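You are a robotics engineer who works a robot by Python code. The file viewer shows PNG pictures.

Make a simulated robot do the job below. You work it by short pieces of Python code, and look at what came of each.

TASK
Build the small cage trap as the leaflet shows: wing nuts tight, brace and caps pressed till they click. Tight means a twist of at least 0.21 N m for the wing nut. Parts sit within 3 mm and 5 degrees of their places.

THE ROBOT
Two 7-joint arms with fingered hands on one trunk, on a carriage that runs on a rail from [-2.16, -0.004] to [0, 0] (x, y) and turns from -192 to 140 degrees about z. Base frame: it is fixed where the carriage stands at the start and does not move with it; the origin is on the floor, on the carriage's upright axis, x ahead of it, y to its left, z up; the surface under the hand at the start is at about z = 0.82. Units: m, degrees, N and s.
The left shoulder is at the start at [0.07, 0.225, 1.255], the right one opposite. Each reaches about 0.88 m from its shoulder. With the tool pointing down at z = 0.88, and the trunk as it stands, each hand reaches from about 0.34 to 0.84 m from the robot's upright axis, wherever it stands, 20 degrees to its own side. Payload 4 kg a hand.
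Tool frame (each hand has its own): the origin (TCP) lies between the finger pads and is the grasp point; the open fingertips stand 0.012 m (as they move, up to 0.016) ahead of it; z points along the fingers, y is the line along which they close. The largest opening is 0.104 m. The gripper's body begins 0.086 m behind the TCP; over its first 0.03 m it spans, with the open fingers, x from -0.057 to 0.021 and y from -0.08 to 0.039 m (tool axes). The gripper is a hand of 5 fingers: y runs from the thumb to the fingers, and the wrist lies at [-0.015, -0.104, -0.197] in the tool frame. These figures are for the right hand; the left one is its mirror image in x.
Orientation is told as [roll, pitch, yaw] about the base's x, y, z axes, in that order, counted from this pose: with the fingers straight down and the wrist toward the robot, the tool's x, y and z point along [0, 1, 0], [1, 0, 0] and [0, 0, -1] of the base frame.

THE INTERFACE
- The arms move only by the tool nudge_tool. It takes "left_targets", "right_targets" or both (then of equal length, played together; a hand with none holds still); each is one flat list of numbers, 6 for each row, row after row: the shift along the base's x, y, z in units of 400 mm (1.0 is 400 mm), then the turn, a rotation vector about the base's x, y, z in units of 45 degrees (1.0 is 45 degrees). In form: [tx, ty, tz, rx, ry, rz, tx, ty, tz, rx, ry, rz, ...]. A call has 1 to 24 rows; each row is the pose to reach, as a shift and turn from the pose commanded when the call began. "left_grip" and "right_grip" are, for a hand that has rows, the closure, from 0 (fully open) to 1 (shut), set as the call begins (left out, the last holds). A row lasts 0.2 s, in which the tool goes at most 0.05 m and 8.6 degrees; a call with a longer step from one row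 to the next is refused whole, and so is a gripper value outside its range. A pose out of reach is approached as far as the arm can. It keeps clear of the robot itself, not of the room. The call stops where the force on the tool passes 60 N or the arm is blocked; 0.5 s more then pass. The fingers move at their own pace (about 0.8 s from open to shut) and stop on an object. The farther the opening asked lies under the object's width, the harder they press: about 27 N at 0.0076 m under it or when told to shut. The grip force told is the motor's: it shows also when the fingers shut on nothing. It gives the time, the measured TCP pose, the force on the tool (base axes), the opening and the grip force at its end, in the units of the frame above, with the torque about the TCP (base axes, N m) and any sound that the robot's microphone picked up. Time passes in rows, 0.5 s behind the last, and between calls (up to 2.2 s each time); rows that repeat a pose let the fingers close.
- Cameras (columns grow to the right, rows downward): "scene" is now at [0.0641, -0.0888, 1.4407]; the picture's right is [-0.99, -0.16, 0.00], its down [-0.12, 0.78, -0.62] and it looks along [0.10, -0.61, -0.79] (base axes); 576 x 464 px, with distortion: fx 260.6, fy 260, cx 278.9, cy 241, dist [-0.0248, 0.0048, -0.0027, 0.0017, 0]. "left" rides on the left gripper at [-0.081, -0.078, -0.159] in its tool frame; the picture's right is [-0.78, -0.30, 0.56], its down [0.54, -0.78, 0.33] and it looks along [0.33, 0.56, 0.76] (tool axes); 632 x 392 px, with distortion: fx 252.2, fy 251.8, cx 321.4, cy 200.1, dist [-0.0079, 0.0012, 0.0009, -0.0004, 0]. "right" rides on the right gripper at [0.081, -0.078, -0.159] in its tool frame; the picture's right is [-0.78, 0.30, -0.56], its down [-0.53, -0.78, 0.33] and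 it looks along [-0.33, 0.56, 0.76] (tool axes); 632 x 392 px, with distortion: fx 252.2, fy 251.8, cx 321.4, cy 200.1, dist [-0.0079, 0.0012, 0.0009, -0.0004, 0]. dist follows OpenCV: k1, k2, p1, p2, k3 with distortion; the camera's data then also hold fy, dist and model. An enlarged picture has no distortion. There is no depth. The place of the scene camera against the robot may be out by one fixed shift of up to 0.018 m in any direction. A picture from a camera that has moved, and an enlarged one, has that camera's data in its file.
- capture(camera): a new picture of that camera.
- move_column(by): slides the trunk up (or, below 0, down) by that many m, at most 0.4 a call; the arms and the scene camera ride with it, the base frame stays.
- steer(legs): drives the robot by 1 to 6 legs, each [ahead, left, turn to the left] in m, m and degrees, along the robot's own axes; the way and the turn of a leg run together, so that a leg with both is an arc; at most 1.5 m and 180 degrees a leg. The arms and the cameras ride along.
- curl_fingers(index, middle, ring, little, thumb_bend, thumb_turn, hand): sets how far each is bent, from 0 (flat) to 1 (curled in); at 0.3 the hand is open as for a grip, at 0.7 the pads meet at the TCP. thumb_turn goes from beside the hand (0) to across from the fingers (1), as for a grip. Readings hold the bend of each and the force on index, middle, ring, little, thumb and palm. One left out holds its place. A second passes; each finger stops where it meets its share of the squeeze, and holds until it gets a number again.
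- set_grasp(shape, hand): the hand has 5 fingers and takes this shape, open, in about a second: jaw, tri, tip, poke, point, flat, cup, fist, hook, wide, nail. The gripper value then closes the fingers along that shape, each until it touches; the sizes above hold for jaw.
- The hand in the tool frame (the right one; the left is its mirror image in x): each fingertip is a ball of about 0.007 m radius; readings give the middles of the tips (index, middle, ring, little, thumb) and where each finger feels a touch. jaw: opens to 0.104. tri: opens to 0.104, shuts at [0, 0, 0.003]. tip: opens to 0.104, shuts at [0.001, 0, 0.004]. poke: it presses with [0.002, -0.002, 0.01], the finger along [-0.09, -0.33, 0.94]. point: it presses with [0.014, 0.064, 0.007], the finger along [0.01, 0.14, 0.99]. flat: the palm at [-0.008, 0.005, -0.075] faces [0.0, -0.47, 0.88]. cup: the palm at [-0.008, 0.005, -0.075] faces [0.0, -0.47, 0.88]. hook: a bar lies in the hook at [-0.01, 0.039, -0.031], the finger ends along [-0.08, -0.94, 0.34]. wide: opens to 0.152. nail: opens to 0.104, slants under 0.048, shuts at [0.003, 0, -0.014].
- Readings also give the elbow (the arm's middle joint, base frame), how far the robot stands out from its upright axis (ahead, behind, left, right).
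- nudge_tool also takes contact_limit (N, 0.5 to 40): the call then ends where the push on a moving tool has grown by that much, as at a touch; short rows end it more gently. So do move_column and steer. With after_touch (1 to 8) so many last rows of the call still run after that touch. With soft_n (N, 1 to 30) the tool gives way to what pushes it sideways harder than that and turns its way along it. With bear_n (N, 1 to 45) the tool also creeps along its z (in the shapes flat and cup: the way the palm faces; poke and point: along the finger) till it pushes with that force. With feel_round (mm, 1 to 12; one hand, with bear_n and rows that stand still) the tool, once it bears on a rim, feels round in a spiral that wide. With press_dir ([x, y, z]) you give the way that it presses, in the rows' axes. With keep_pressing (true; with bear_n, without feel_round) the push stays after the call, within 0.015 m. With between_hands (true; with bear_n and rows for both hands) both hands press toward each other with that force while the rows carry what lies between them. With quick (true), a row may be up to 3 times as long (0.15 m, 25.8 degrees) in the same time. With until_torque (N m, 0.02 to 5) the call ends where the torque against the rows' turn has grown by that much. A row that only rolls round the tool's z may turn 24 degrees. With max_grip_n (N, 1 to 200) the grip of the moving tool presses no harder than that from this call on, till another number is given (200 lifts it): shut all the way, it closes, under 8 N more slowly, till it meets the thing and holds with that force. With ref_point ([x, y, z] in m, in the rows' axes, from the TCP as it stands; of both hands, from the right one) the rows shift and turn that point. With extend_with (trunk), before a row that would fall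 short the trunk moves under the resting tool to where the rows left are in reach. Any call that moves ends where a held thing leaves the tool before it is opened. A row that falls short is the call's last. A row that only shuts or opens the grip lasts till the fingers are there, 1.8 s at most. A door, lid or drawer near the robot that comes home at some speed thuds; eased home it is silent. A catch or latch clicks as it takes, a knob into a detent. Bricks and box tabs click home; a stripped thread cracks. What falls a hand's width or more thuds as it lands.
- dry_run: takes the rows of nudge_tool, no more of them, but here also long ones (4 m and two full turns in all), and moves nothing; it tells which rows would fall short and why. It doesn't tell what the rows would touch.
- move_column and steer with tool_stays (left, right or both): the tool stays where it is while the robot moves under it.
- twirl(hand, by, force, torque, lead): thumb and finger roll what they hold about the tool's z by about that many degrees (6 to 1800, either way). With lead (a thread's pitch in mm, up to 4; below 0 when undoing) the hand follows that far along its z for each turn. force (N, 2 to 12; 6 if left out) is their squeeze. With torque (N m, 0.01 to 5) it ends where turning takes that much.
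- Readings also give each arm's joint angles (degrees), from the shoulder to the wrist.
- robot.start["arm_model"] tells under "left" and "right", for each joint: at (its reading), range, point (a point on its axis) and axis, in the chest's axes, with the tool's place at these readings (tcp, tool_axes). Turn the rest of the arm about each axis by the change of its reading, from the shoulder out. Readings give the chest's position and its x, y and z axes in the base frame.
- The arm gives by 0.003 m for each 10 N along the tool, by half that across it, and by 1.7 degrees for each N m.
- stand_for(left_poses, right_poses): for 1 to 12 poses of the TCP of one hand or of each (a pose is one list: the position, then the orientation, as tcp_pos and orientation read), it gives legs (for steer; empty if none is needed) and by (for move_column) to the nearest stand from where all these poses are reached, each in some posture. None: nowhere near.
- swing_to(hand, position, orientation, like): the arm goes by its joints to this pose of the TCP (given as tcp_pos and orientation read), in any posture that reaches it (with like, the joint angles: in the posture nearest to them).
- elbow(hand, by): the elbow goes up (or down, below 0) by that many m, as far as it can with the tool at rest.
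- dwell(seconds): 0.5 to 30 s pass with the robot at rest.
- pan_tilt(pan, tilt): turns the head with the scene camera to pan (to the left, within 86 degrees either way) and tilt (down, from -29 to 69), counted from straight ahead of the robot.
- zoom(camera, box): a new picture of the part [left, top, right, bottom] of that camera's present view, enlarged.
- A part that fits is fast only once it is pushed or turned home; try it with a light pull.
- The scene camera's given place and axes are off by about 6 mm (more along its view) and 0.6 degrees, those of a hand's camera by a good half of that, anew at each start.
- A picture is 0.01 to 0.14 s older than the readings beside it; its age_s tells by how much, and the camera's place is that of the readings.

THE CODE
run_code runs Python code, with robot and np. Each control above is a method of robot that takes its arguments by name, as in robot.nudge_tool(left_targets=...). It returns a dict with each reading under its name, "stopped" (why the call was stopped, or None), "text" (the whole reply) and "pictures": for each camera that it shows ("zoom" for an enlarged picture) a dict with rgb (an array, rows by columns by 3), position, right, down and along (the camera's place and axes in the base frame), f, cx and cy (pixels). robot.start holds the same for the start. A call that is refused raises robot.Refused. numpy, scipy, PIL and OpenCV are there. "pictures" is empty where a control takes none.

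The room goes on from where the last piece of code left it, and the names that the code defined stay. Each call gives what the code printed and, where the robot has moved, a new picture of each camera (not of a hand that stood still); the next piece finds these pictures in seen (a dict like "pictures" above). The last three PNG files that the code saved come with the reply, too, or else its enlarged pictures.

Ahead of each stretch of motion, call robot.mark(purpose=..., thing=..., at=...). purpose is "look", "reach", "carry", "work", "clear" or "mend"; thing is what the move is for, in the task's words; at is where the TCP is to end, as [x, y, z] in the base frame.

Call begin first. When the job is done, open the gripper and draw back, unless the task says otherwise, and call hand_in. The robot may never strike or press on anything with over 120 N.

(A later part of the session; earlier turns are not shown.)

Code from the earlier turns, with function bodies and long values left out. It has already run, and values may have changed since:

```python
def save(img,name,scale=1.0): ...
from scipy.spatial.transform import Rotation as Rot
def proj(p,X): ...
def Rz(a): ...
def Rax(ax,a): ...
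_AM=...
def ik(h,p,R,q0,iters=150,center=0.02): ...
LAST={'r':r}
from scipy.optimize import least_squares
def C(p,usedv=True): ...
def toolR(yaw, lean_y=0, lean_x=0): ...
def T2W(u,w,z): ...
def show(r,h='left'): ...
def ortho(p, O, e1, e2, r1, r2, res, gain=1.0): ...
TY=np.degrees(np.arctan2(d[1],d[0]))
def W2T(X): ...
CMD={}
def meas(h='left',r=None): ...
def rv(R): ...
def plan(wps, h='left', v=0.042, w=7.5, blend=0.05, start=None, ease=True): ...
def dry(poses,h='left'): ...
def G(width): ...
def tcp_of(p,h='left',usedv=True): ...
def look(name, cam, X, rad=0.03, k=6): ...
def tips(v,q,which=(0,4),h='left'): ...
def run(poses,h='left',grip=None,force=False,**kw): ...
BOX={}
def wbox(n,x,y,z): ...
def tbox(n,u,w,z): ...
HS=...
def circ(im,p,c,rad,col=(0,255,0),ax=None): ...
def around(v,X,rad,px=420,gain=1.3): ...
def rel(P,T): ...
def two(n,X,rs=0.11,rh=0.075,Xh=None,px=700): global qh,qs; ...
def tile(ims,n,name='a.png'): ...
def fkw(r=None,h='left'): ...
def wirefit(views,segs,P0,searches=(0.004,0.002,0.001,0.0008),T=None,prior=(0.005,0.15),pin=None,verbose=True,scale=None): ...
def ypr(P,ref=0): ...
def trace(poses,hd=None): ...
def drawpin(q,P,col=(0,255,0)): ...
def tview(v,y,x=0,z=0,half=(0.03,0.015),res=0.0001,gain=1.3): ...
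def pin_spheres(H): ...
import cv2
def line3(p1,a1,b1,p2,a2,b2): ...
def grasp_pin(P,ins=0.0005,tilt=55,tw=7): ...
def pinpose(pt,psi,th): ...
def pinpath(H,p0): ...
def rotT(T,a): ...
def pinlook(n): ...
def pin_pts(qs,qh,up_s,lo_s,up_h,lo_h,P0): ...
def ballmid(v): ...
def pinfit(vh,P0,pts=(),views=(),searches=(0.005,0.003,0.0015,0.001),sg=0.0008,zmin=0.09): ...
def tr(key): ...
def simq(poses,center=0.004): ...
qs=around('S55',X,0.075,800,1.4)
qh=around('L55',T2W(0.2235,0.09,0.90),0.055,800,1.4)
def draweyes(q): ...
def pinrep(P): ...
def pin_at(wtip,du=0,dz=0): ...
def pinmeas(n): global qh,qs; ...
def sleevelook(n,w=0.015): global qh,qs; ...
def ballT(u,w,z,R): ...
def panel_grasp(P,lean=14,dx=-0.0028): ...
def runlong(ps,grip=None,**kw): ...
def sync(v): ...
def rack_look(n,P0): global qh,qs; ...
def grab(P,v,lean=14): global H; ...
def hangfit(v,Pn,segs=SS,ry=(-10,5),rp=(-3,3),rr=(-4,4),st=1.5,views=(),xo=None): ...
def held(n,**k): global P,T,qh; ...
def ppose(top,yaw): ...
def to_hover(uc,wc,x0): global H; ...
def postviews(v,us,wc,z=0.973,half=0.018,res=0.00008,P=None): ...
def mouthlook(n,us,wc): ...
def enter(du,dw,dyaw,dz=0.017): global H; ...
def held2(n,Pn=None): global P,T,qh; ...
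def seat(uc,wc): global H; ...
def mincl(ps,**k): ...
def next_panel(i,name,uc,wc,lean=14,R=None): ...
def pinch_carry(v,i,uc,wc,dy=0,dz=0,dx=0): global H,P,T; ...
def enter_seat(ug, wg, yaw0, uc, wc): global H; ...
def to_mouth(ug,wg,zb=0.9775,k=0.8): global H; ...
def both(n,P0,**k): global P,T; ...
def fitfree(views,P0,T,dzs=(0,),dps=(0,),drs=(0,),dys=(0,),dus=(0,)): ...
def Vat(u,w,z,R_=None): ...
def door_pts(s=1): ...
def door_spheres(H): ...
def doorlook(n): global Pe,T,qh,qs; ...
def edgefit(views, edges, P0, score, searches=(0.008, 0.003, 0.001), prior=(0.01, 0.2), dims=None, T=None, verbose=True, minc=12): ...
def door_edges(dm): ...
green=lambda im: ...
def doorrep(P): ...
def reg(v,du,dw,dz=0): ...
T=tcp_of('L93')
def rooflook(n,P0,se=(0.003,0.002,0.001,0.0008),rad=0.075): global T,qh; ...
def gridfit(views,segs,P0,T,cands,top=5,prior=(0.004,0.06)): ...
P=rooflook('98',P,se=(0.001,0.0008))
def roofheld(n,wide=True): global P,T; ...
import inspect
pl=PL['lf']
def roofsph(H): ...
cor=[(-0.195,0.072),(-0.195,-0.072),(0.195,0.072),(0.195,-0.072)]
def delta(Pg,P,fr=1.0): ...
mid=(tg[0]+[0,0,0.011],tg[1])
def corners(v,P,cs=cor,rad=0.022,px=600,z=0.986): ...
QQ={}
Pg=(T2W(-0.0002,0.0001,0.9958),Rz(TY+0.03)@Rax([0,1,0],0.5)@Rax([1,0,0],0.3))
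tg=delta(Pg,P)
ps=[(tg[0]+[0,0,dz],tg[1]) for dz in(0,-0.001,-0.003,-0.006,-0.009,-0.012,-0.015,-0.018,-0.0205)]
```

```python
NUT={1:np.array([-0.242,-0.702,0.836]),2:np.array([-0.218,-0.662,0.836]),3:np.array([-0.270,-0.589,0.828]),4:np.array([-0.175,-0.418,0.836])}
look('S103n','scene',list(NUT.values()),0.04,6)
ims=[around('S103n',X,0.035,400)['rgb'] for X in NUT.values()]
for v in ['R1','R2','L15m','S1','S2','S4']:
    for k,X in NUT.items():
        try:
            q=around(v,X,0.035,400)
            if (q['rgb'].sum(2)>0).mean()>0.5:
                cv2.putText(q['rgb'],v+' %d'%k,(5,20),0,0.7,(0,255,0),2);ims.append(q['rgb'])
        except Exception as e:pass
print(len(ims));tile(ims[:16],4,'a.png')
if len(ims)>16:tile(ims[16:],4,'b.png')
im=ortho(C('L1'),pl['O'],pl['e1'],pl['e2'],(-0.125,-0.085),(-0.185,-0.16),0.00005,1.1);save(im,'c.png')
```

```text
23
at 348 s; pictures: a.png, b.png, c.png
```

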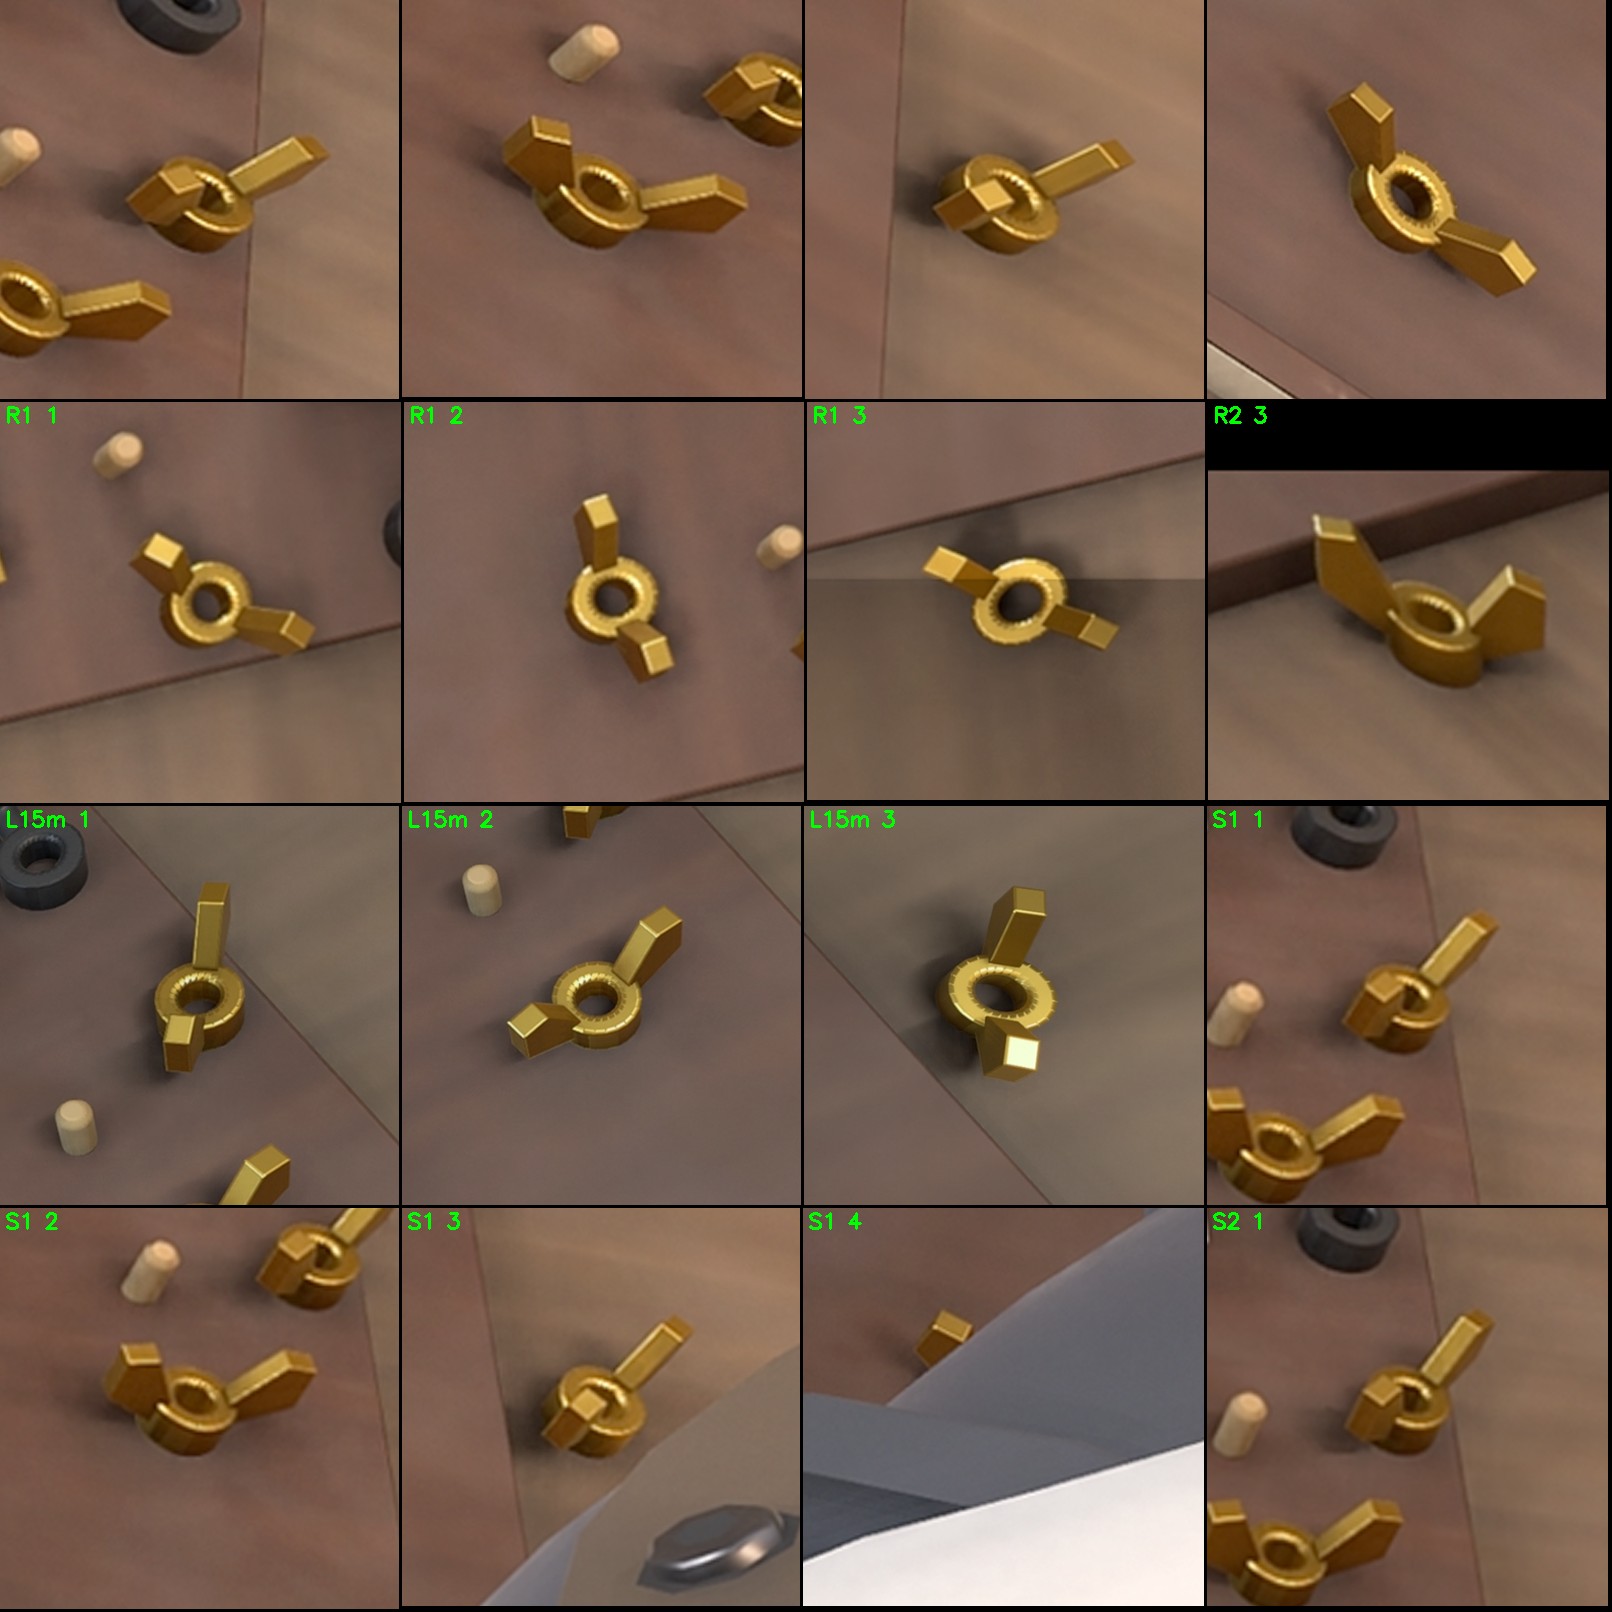

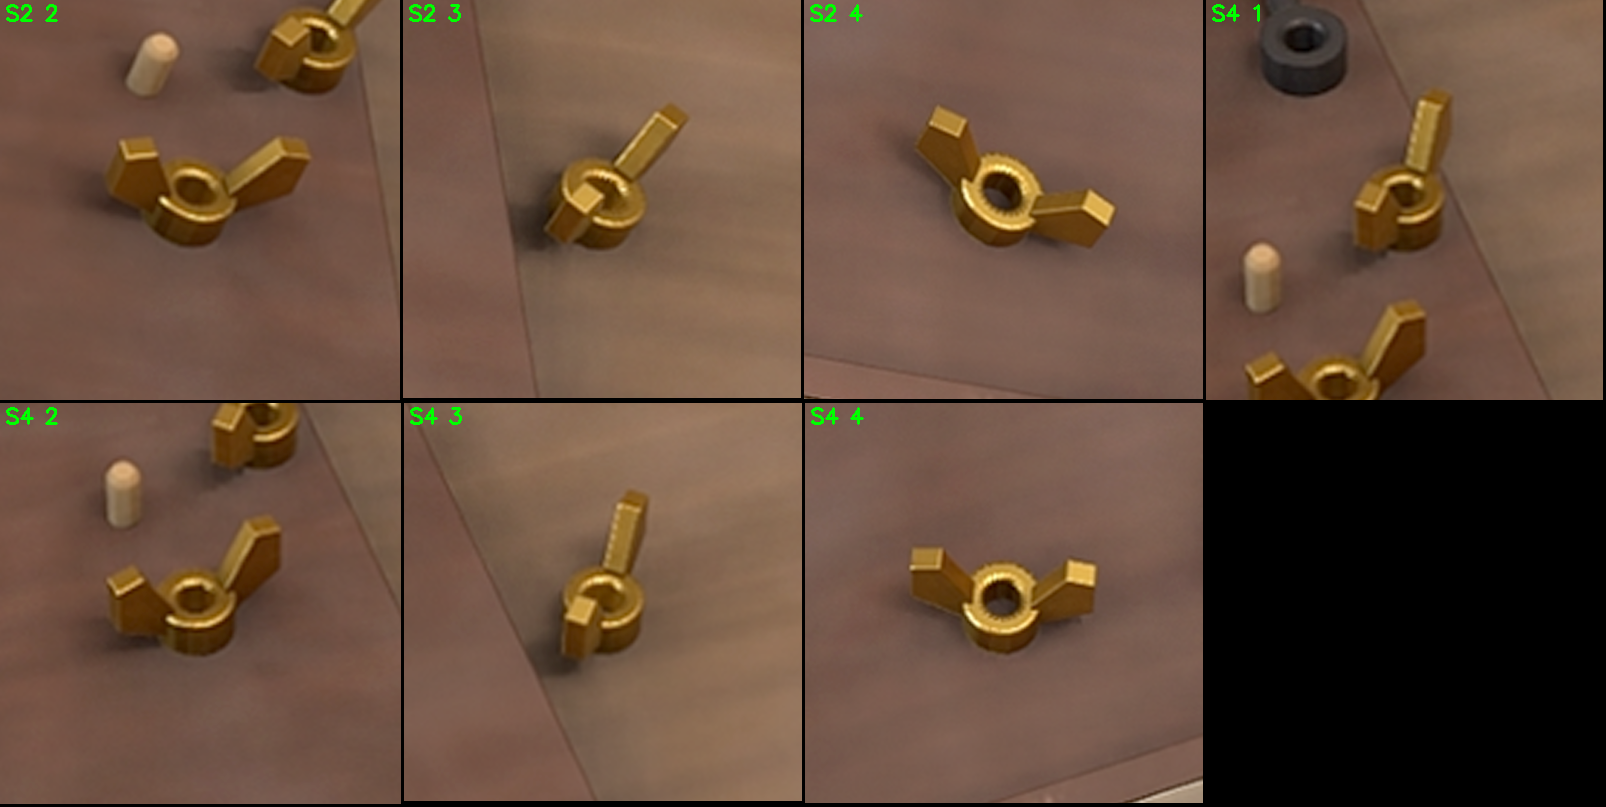

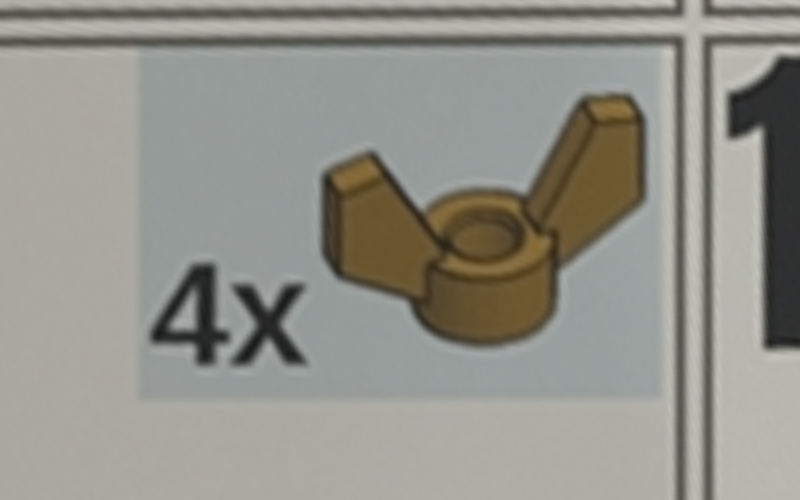

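```python
from scipy.optimize import minimize
def nutparts(d):
    rh,hh,th,r1,r2,zt,zb,r0,z0=d
    a=np.linspace(0,2*np.pi,24,endpoint=False)
    hub=np.array([[rh*np.cos(t),rh*np.sin(t),z] for t in a for z in(0,hh)])
    poly=[(r0,hh),(r1,zt),(r2,zt),(r2,zb),(r0,z0)]
    return [hub/1000]+[np.array([[s*r,y,z] for r,z in poly for y in(-th/2,th/2)])/1000 for s in(1,-1)]
def nutmask(q,P,d,ss=1):
    m=np.zeros(q['rgb'].shape[:2],np.uint8)
    for pts in nutparts(d):
        uv=proj(q,P[0]+pts@P[1].T);h=cv2.convexHull(uv.astype(np.float32))[:,0];cv2.fillConvexPoly(m,np.round(h*16).astype(np.int32),255,cv2.LINE_AA,4)
    return m/255.
def gold(q):
    f=q['rgb'].astype(np.float32)+3;s=(f[...,0]-f[...,2])/f[...,0]
    g=(f[...,1]-f[...,2])/(f[...,0]+20)
    return g
tests=[('L15m',1),('L15m',2),('L15m',3),('R2',3),('R1',2),('S103n',4),('S103n',2),('S4',4)]
qs_=[around(v,NUT[k],0.03,400,1.0) for v,k in tests]
tile([np.dstack([np.clip(gold(q)*500,0,255).astype(np.uint8)]*3) for q in qs_],4,'a.png')
print([np.round(np.percentile(gold(q),[30,50,80,92,96]),2) for q in qs_])
```

```text
[array([0.07, 0.08, 0.13, 0.3 , 0.43]), array([0.07, 0.07, 0.09, 0.31, 0.42]), array([0.11, 0.12, 0.14, 0.33, 0.43]), array([0.11, 0.14, 0.16, 0.38, 0.39]), array([0.08, 0.09, 0.1 , 0.26, 0.4 ]), array([0.09, 0.1 , 0.11, 0.34, 0.39]), array([0.11, 0.11, 0.19, 0.35, 0.38]), array([0.09, 0.1 , 0.11, 0.3 , 0.36])]
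at 348 s; pictures: a.png
```

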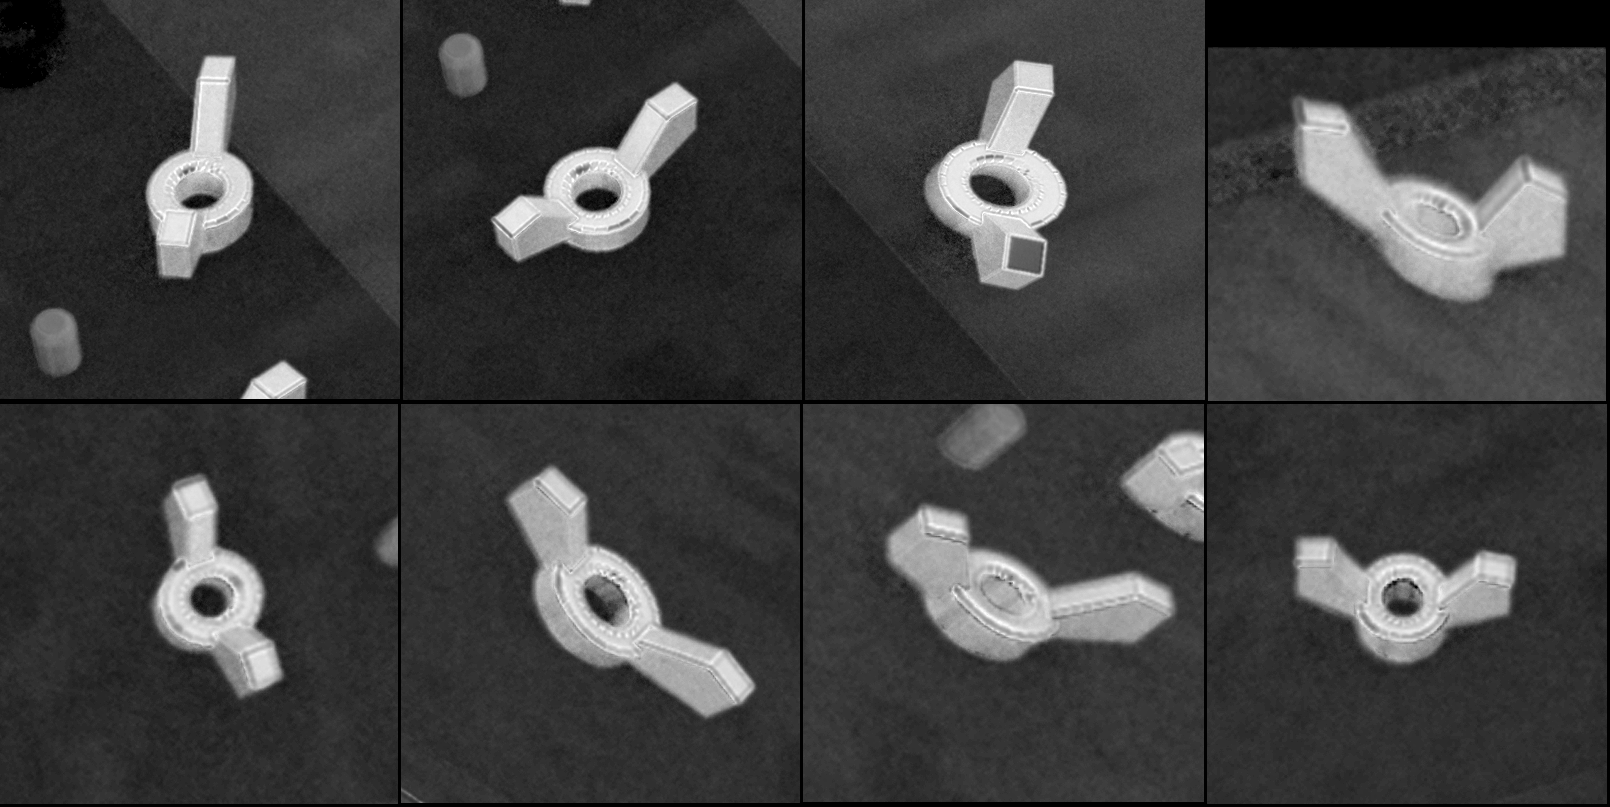

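```python
from scipy import ndimage as ndi
def goldsil(q,th=0.255,keep=True):
    m=cv2.GaussianBlur(gold(q),(0,0),0.8)>th
    m=ndi.binary_fill_holes(m);lab,n=ndi.label(m)
    if n==0:return m
    if keep:
        sz=ndi.sum(m,lab,range(1,n+1));m=lab==1+np.argmax(sz)
    return m
def contourpts(m,n=120):
    c=max(cv2.findContours(m.astype(np.uint8),cv2.RETR_EXTERNAL,cv2.CHAIN_APPROX_NONE)[0],key=len)[:,0].astype(float)
    return c[np.linspace(0,len(c)-1,n).astype(int)]
def sdhull(uv,pts):
    h=cv2.convexHull(uv.astype(np.float32),returnPoints=False)[:,0];h=uv[h]
    e=np.roll(h,-1,0)-h;L=np.linalg.norm(e,axis=1)+1e-9;n=np.c_[e[:,1],-e[:,0]]/L[:,None]
    if ((h.mean(0)-h[0])@n[0])>0:n=-n
    return (np.einsum('pkd,kd->pk',pts[:,None]-h[None],n)).max(1)
def nutsd(q,P,d,pts):
    return np.min([sdhull(proj(q,P[0]+a@P[1].T),pts) for a in nutparts(d)],0)
ND=np.array([7.5,8,4.5,13,20,18,10,6,3.])
ZN={1:0.828,2:0.828,3:0.82,4:0.828}
def nutfit(q,z,d,x0,yaws=range(0,180,15)):
    cp=contourpts(goldsil(q));best=None
    for y in yaws:
        s=least_squares(lambda x:nutsd(q,(np.array([x[0]/1000,x[1]/1000,z]),Rz(x[2])),d,cp)+0.5,[x0[0]*1000,x0[1]*1000,y],loss='soft_l1',f_scale=2)
        if best is None or s.cost<best.cost:best=s
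    return best.x,best.cost,cp
ini=[nutfit(q,ZN[k],ND,NUT[k],range(0,180,30)) for q,(v,k) in zip(qs_,tests)]
def res(x):
    d=x[:9];out=[]
    for i,(q,(v,k)) in enumerate(zip(qs_,tests)):
        a=x[9+3*i:12+3*i];out.append(nutsd(q,(np.array([a[0]/1000,a[1]/1000,ZN[k]]),Rz(a[2])),d,ini[i][2])+0.5)
    return np.concatenate(out)
s=least_squares(res,np.r_[ND,np.concatenate([i[0] for i in ini])],loss='soft_l1',f_scale=1,max_nfev=40)
ND=s.x[:9];print('rh,hh,th,r1,r2,zt,zb,r0,z0',np.round(ND,1),np.median(np.abs(s.fun)))
for i,t in enumerate(tests):print(t,np.round(s.x[9+3*i:12+3*i],1))
def drawnut(q,P,d=None,col=(0,255,0)):
    for a in nutparts(ND if d is None else d):
        h=cv2.convexHull(proj(q,P[0]+a@P[1].T).astype(np.float32))[:,0];cv2.polylines(q['rgb'],[np.round(h*16).astype(np.int32)],True,col,1,cv2.LINE_AA,4)
    return q['rgb']
ims=[]
for i,(q,(v,k)) in enumerate(zip(qs_,tests)):
    a=s.x[9+3*i:12+3*i];q=dict(q,rgb=q['rgb'].copy());ims.append(drawnut(q,(np.array([a[0]/1000,a[1]/1000,ZN[k]]),Rz(a[2]))))
tile(ims,4,'a.png')
```

```text
rh,hh,th,r1,r2,zt,zb,r0,z0 [ 7.   7.2  3.8 10.7 15.9 18.8  8.5  4.5  1. ] 0.6566769750039325
('L15m', 1) [-243.  -704.4   47.9]
('L15m', 2) [-218.2 -664.3  190.5]
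('L15m', 3) [-271.6 -591.2   49. ]
('R2', 3) [-272.8 -590.8   48.9]
('R1', 2) [-216.9 -664.5   10.5]
('S103n', 4) [-176.1 -419.7  -24.1]
('S103n', 2) [-218.3 -664.7  191. ]
('S4', 4) [-175.3 -420.   156.1]
at 348 s; pictures: a.png
```

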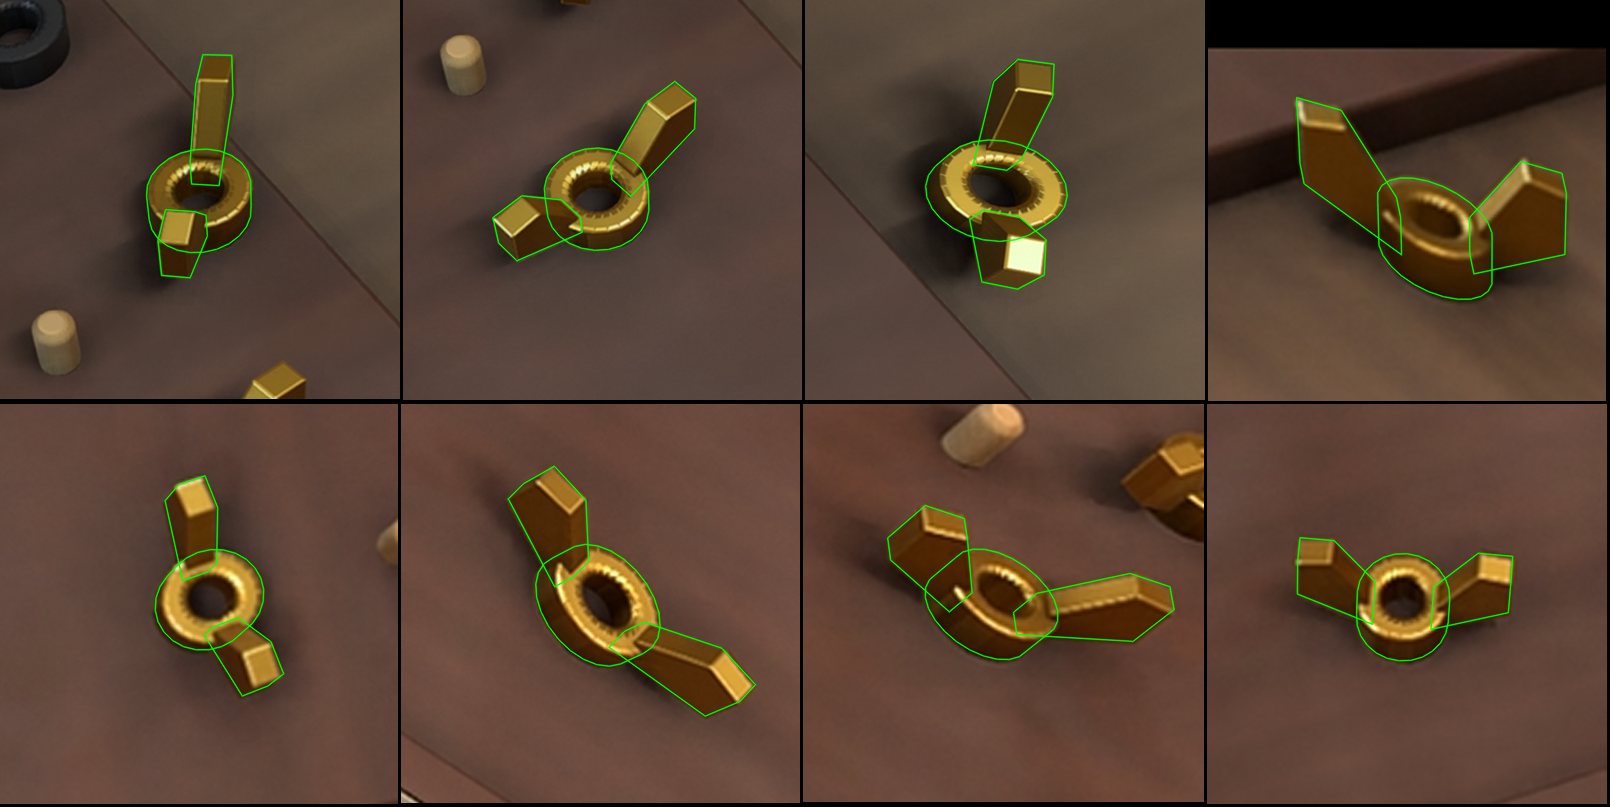

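```python
print(_AM['left']['rng'].T)
STUD={'FN':(-0.195,0.072),'FF':(-0.195,-0.072),'RN':(0.195,0.072),'RF':(0.195,-0.072)}
def chest(hd,cz):return Rz(hd),np.array([0,0,cz])
def ikw(p,R,hd,cz,q0,iters=80,center=0.01):
    Q,c=chest(hd,cz);return ik('left',Q.T@(p-c),Q.T@R,q0,iters=iters,center=center)
def yawrange(p,hd,cz,y0,q0,lim=200):
    q,ep,er=ikw(p,toolR(y0),hd,cz,q0,150)
    if ep>0.0007 or er>0.5:return None,round(ep*1000)
    out=[]
    for s in(-1,1):
        qq=q.copy();y=y0
        while abs(y-y0)<lim:
            q2,ep,er=ikw(p,toolR(y+s*8),hd,cz,qq,45)
            if ep>0.0007 or er>0.5 or np.abs(q2-qq).max()>35:break
            qq=q2;y+=s*8
        out.append(y)
    return out,np.round(q)
qn=np.array(LAST['r']['left_joint angles'])
for hd,cz in((-97.3,1.26),(-107,1.26),(-107,1.21)):
    print(hd,cz)
    for k,(u,w) in STUD.items():print('  ',k,yawrange(T2W(u,w,0.997),hd,cz,-36,qn))
    for k,X in NUT.items():print('   n',k,yawrange(X+[0,0,0.008],hd,cz,-132,[46.6,53.8,-76.4,117.9,35.7,-56.9,48.3]))
```

```text
[[ -66.  -23. -147.    2. -164. -115. -172.]
 [ 170.  147.  147.  144.  164.  115.  172.]]
-97.3 1.26
   FN ([-236, 36], array([ 52.,  85., -63., 124.,  45., -91., 103.]))
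   FF ([-196, 76], array([ 64.,  67., -67.,  92.,  43., -86.,  86.]))
   RN ([-108, 68], array([ 34., 108., -70.,  74.,  89., -31.,  44.]))
   RF ([-52, -4], array([ 64.,  73., -60.,  28.,  71., -50.,  19.]))
   n 1 (None, 58)
   n 2 ([-148, -100], array([ 64., -11., -76.,  31.,  53., -41.,  12.]))
   n 3 ([-164, -100], array([ 60., -13., -79.,  44.,  39., -47.,  30.]))
   n 4 ([-292, -52], array([ 46.,  11., -82., 100.,  18., -72.,  53.]))
-107 1.26
   FN ([-236, 12], array([ 46., 103., -66., 129.,  48., -79., 110.]))
   FF ([-220, 84], array([ 54.,  84., -62.,  99.,  48., -81.,  91.]))
   RN ([-100, 68], array([ 40., 117., -92.,  72., 108., -21.,  32.]))
   RF ([-52, 4], array([ 41.,  88., -59.,  31.,  95., -44.,  17.]))
   n 1 ([-140, -100], array([ 66.,  -6., -72.,  25.,  56., -40.,   8.]))
   n 2 ([-172, -68], array([ 61.,   7., -74.,  53.,  44., -47.,  26.]))
   n 3 ([-196, -68], array([ 58.,   3., -76.,  60.,  34., -52.,  39.]))
   n 4 ([-332, -52], array([ 44.,  21., -79., 108.,  16., -74.,  59.]))
-107 1.21
   FN ([-236, 84], array([ 44., 107., -56., 130.,  56., -82., 105.]))
   FF ([-220, 84], array([ 56.,  85., -57., 100.,  50., -87.,  86.]))
   RN ([-108, 60], array([ 45., 121., -86.,  74., 105., -30.,  30.]))
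   RF ([-60, 4], array([ 43.,  91., -51.,  34.,  86., -51.,  18.]))
   n 1 ([-156, -84], array([ 68.,  -0., -73.,  38.,  54., -47.,  15.]))
   n 2 ([-188, -60], array([ 64.,  10., -73.,  59.,  46., -53.,  28.]))
   n 3 ([-204, -60], array([ 62.,   5., -76.,  66.,  37., -58.,  40.]))
   n 4 ([-332, -28], array([ 50.,  21., -80., 113.,  22., -80.,  61.]))
at 348 s; pictures: none, as the robot has not moved
```

```python
p,R=CMD['left']
ps=[(p+[0,0,dz],Rz(a)@R) for dz,a in((0,0),(0,-1.2),(0.0005,-2.8),(0.002,-3.4),(0.005,-3.4),(0.010,-3.4),(0.015,-3.4),(0.020,-3.4),(0.025,-3.4))]
robot.mark(purpose='clear',thing='roof',at=list(map(float,ps[-1][0])))
run(ps,grip=G(0.071),contact_limit=7)
P=rooflook('104',(T2W(0,0,0.9745),Rz(TY)));print(W2T(P[0]),ypr(P,TY))
look('S104','scene',[T2W(u,w,z) for u,w in cor for z in(0.96,1.02)],0.025,6)
tile(corners('S104',P),2,'b.png')
```

```text
t 350.7 stop: None | p [0.6084, -0.5208, 0.9932] o [1.2, 5.7, -112.4] F [0.2, 1.0, 0.3] T [-0.02, 0.01, 0.01] w 0.0693 gf 0.1 ff [0.0, 0.0, 0.1, 0.0, 0.0, 0.0] q [54.8, 92.4, -67.7, 70.4, 117.6, -54.2, -46.8] cz 1.2603 | left joints allow a turn about the tool's z of: [60.0, -200.0]
   meas-cmd mm [ 0.5 -0.3 -0.6] deg [ 0.09 -0.16 -0.11]
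wirefit n 96 inl 73 med mm 0.1 sd [0.05 0.07 0.1  0.08 0.06 0.04] 
roof [ 0.6068 -0.5201  0.9756] [12.2   0.11 -0.05] tcp [ 0.6079 -0.5211  0.9944] [ 0.6097 -0.5197  0.9944] balls in roof mm [array([-23.4, -36.4,  10.5]), array([25.4, 35.7, 20.3])]
[-0.0007  0.0008  0.9756] [ 0.31  0.11 -0.05]
at 351 s; pictures: scene, left, a.png, b.png
```

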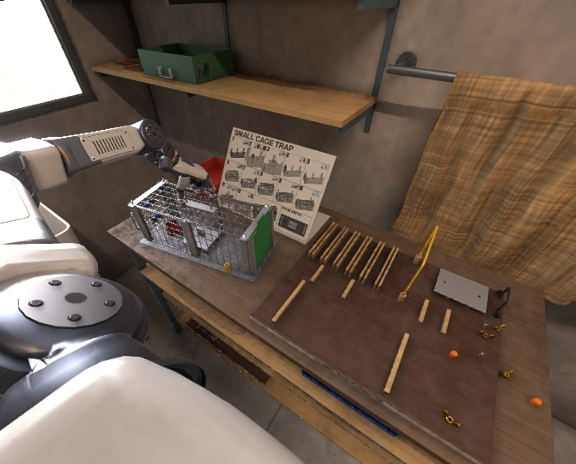

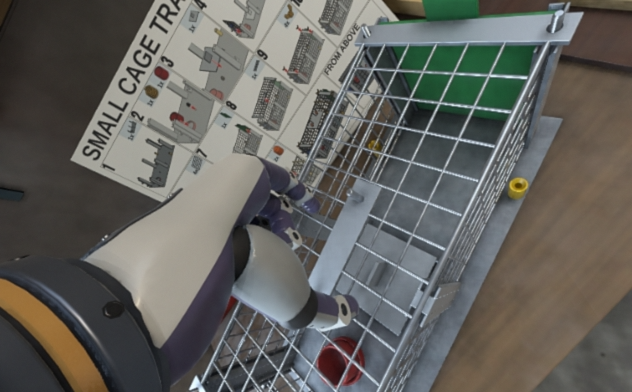

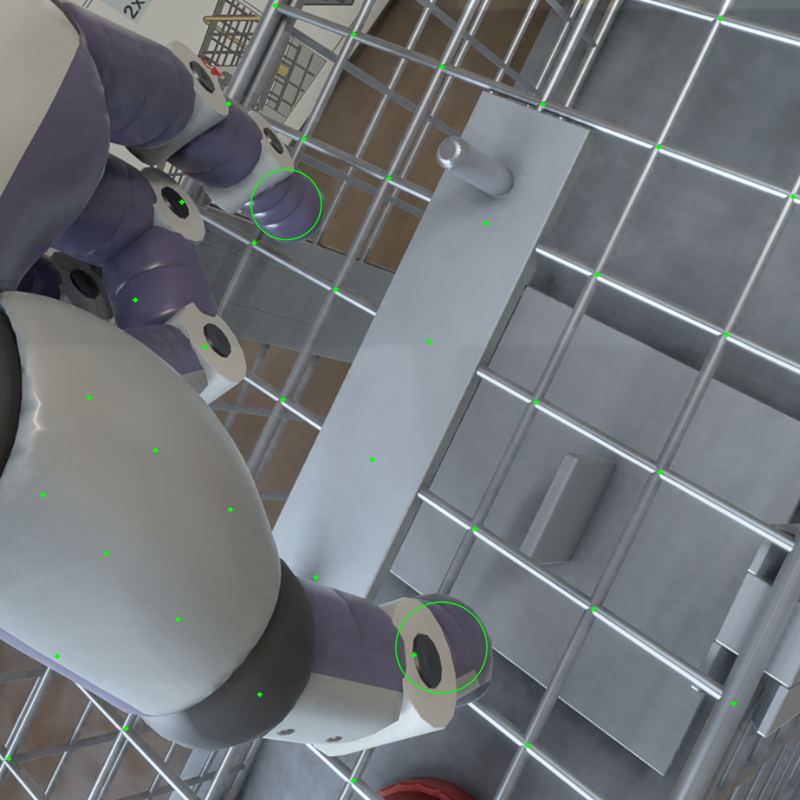

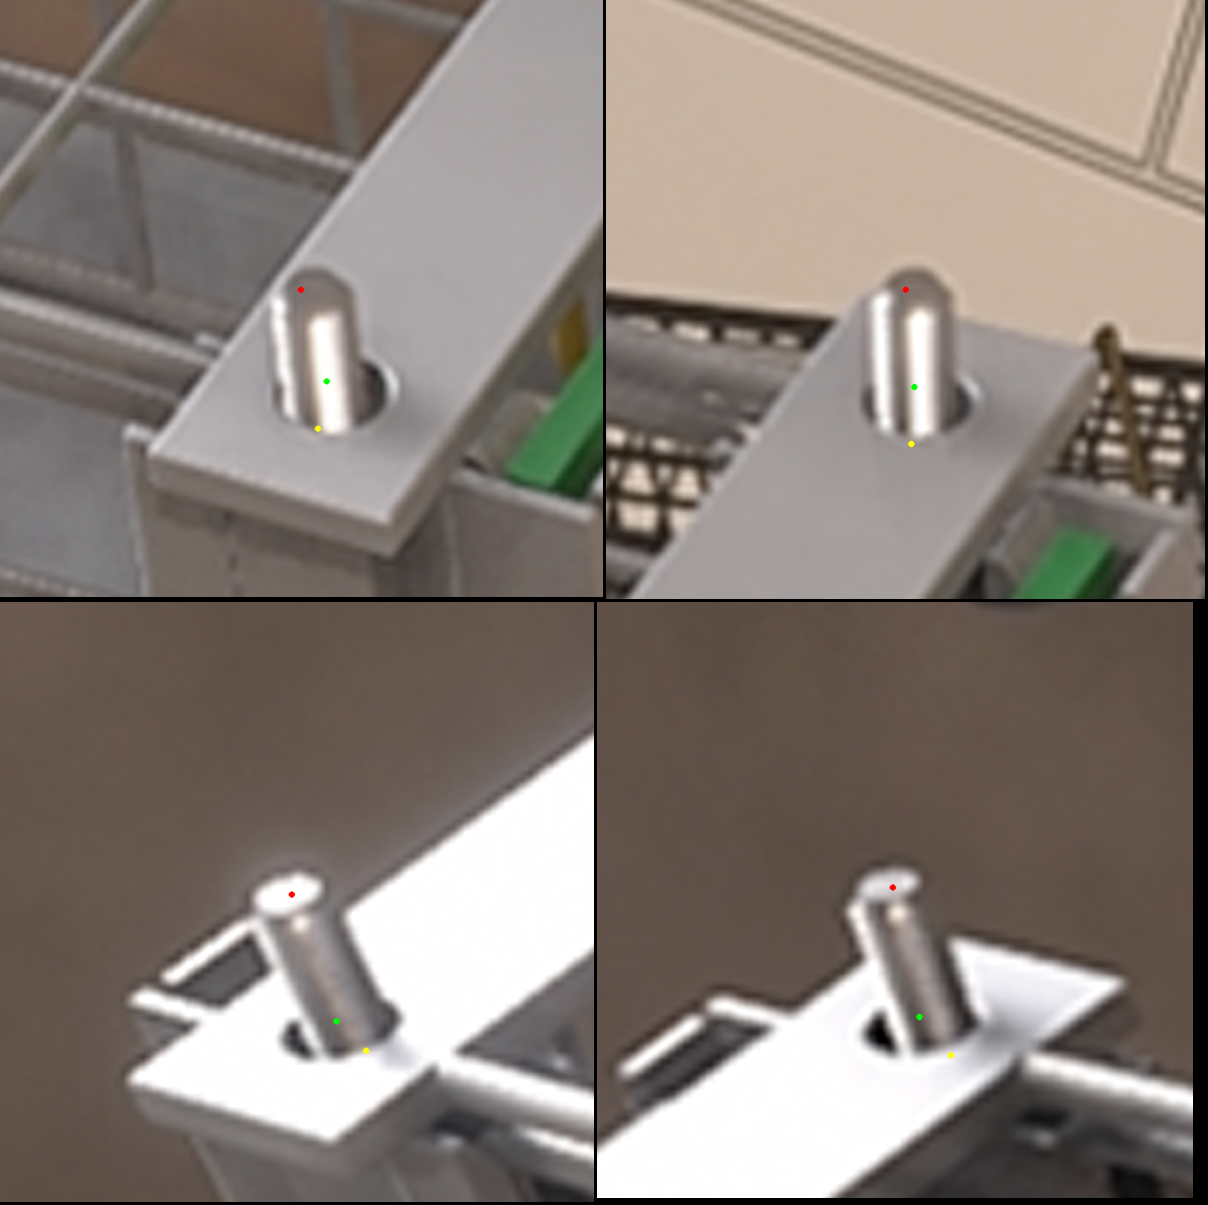

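```python
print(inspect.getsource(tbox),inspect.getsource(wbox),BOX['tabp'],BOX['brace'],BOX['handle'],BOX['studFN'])
NP={1:(np.array([-0.2430,-0.7044,0.828]),47.9),2:(np.array([-0.2182,-0.6645,0.828]),10.6),3:(np.array([-0.2718,-0.591,0.82]),49.0),4:(np.array([-0.1758,-0.4198,0.828]),-24.0)}
hov=(NP[4][0]+[0,0,0.0135+0.0035+0.028],toolR(-204))
pre=rotT(hov,9.7);pre=(pre[0]+[0,0,0.05],pre[1])
p,R=CMD['left']
ps=plan([(p+[-0.01,0,0.045],None,0.025),(np.array([0.33,-0.49,1.04]),toolR(-140)),(pre[0],pre[1])],blend=0.05)
print(len(ps),dry(ps));print(simq(ps)[::4])
```

```text
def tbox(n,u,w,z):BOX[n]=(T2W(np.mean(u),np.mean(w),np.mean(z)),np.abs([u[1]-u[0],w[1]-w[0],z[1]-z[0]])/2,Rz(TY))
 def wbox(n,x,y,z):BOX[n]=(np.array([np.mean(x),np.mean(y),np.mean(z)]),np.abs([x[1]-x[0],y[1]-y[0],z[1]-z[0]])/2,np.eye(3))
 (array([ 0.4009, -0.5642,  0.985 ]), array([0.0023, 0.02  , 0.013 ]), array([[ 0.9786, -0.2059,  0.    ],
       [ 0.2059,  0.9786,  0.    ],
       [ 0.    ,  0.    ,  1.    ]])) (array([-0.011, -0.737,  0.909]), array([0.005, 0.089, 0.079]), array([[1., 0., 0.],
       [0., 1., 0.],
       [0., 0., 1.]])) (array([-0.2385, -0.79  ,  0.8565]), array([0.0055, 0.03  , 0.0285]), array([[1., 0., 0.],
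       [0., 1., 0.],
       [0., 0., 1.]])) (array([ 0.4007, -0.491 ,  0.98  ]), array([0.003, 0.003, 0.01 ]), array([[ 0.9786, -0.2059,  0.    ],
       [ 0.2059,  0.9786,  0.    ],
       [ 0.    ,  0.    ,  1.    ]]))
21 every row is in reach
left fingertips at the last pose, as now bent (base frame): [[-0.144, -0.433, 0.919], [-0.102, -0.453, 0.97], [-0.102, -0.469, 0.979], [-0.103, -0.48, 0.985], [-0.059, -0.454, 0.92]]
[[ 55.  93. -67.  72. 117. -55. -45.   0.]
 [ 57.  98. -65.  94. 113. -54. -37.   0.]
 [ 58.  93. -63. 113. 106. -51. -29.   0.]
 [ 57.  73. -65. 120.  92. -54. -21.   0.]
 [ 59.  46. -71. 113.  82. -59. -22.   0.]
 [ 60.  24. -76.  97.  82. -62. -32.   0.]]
at 351 s; pictures: scene
```

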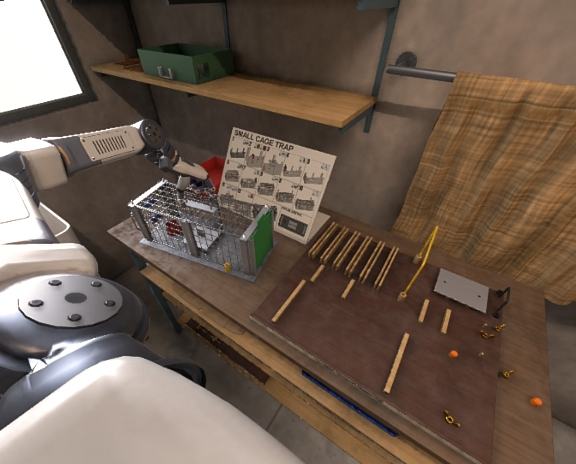

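```python
tbox('roofp',(-0.205,0.205),(-0.0825,0.0825),(0.972,0.977))
for s_,n_ in((-1,'hs0'),(1,'hs1')):tbox(n_,(s_*0.045-0.003,s_*0.045+0.003),(-0.003,0.003),(0.977,0.998))
def HSo(width):
    h=HS.copy();d=width/2
    for i,f in((0,1),(1,0.8),(2,0.45),(3,0.15)):h[i,1]+=d*f
    h[0,1]=d+0.0075;h[0,3]=0.0073
    for i,f in((11,0.75),(12,0.45),(13,0.15)):h[i,1]-=d*f
    h[10,1]=-d-0.0075;h[10,3]=0.0073
    return h
def basemove(turn=0,col=0):
    if turn:
        h0=LAST['r']['robot x, y, heading'][2];r=robot.steer(legs=[[0,0,turn]]);show(r,'left');LAST['r']=r
    if col:
        r=robot.move_column(by=col);show(r,'left');LAST['r']=r
    CMD['left']=meas();print(r['robot x, y, heading'],r['chest position'])
if mincl(ps[1:],hs=HSo(0.06),top=5)>5:
    robot.mark(purpose='reach',thing='wing nut',at=list(map(float,hov[0])))
    run(ps,grip=G(0.046))
    basemove(-9.7,-0.05)
    two('105',NP[4][0]+[0,0,0.025],0.05,0.045);tips('L105',qh)
    Pn=(NP[4][0],Rz(NP[4][1]));tile([drawnut(qs,Pn),drawnut(qh,Pn)],2,'a.png');print(tcp_of('L105')[0],fkw()[0],LAST['r']['left_fingertips'])
```

```text
clear mm: [(26.9, 'hs0', 'itip', 1), (32.9, 'tabp', 'itip', 5), (34.8, 'roofp', 'itip', 0), (42.7, 'hs1', 'ttip', 0), (43.9, 'studFN', 'ttip', 6)] | rows 20 ik err 0.0000 q_end [ 60.  24. -76.  97.  82. -62. -32.]
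t 355.5 stop: None | p [-0.1007, -0.4438, 0.9245] o [-0.3, 0.3, 165.5] F [0.0, 0.0, -0.7] T [-0.03, 0.02, 0.02] w 0.0468 gf 0.0 ff [0.1, 0.0, 0.0, 0.0, 0.0, 0.0] q [63.0, 25.1, -79.2, 97.4, 84.5, -59.8, -32.2] cz 1.2608 | left joints allow a turn about the tool's z of: [150.0, -180.0]
   meas-cmd mm [ 1.9 -0.4  1.5] deg [ 0.22 -0.37 -0.2 ]
t 356.8 stop: None | p [-0.1713, -0.4212, 0.9243] o [-0.3, 0.3, 156.2] F [0.0, -1.0, 0.0] T [0.03, 0.0, 0.02] w 0.0468 gf 0.0 ff [0.0, 0.0, 0.1, 0.0, 0.0, 0.0] q [63.0, 25.2, -79.2, 97.4, 84.5, -59.8, -32.2] cz 1.2612 | 
t 358.0 stop: None | p [-0.1733, -0.4222, 0.8752] o [-0.3, 0.3, 156.2] F [0.0, 0.1, -1.1] T [0.0, -0.02, -0.01] w 0.0468 gf 0.1 ff [0.1, 0.1, 0.0, 0.1, 0.1, 0.1] q [62.7, 25.2, -79.1, 97.4, 84.4, -59.7, -32.3] cz 1.212 | 
[0.0013, 0.0026, -107.0] [0.0005, 0.0005, 1.212]
[-0.1722 -0.4207  0.8749] [-0.1725 -0.4209  0.874 ] [[0.0002, 0.03, 0.0043], [0.0086, -0.0042, -0.0474], [0.0251, -0.007, -0.0546], [0.0378, -0.0072, -0.0612], [0.0005, -0.0309, 0.0026]]
at 358 s; pictures: scene, right, left, a.png
```

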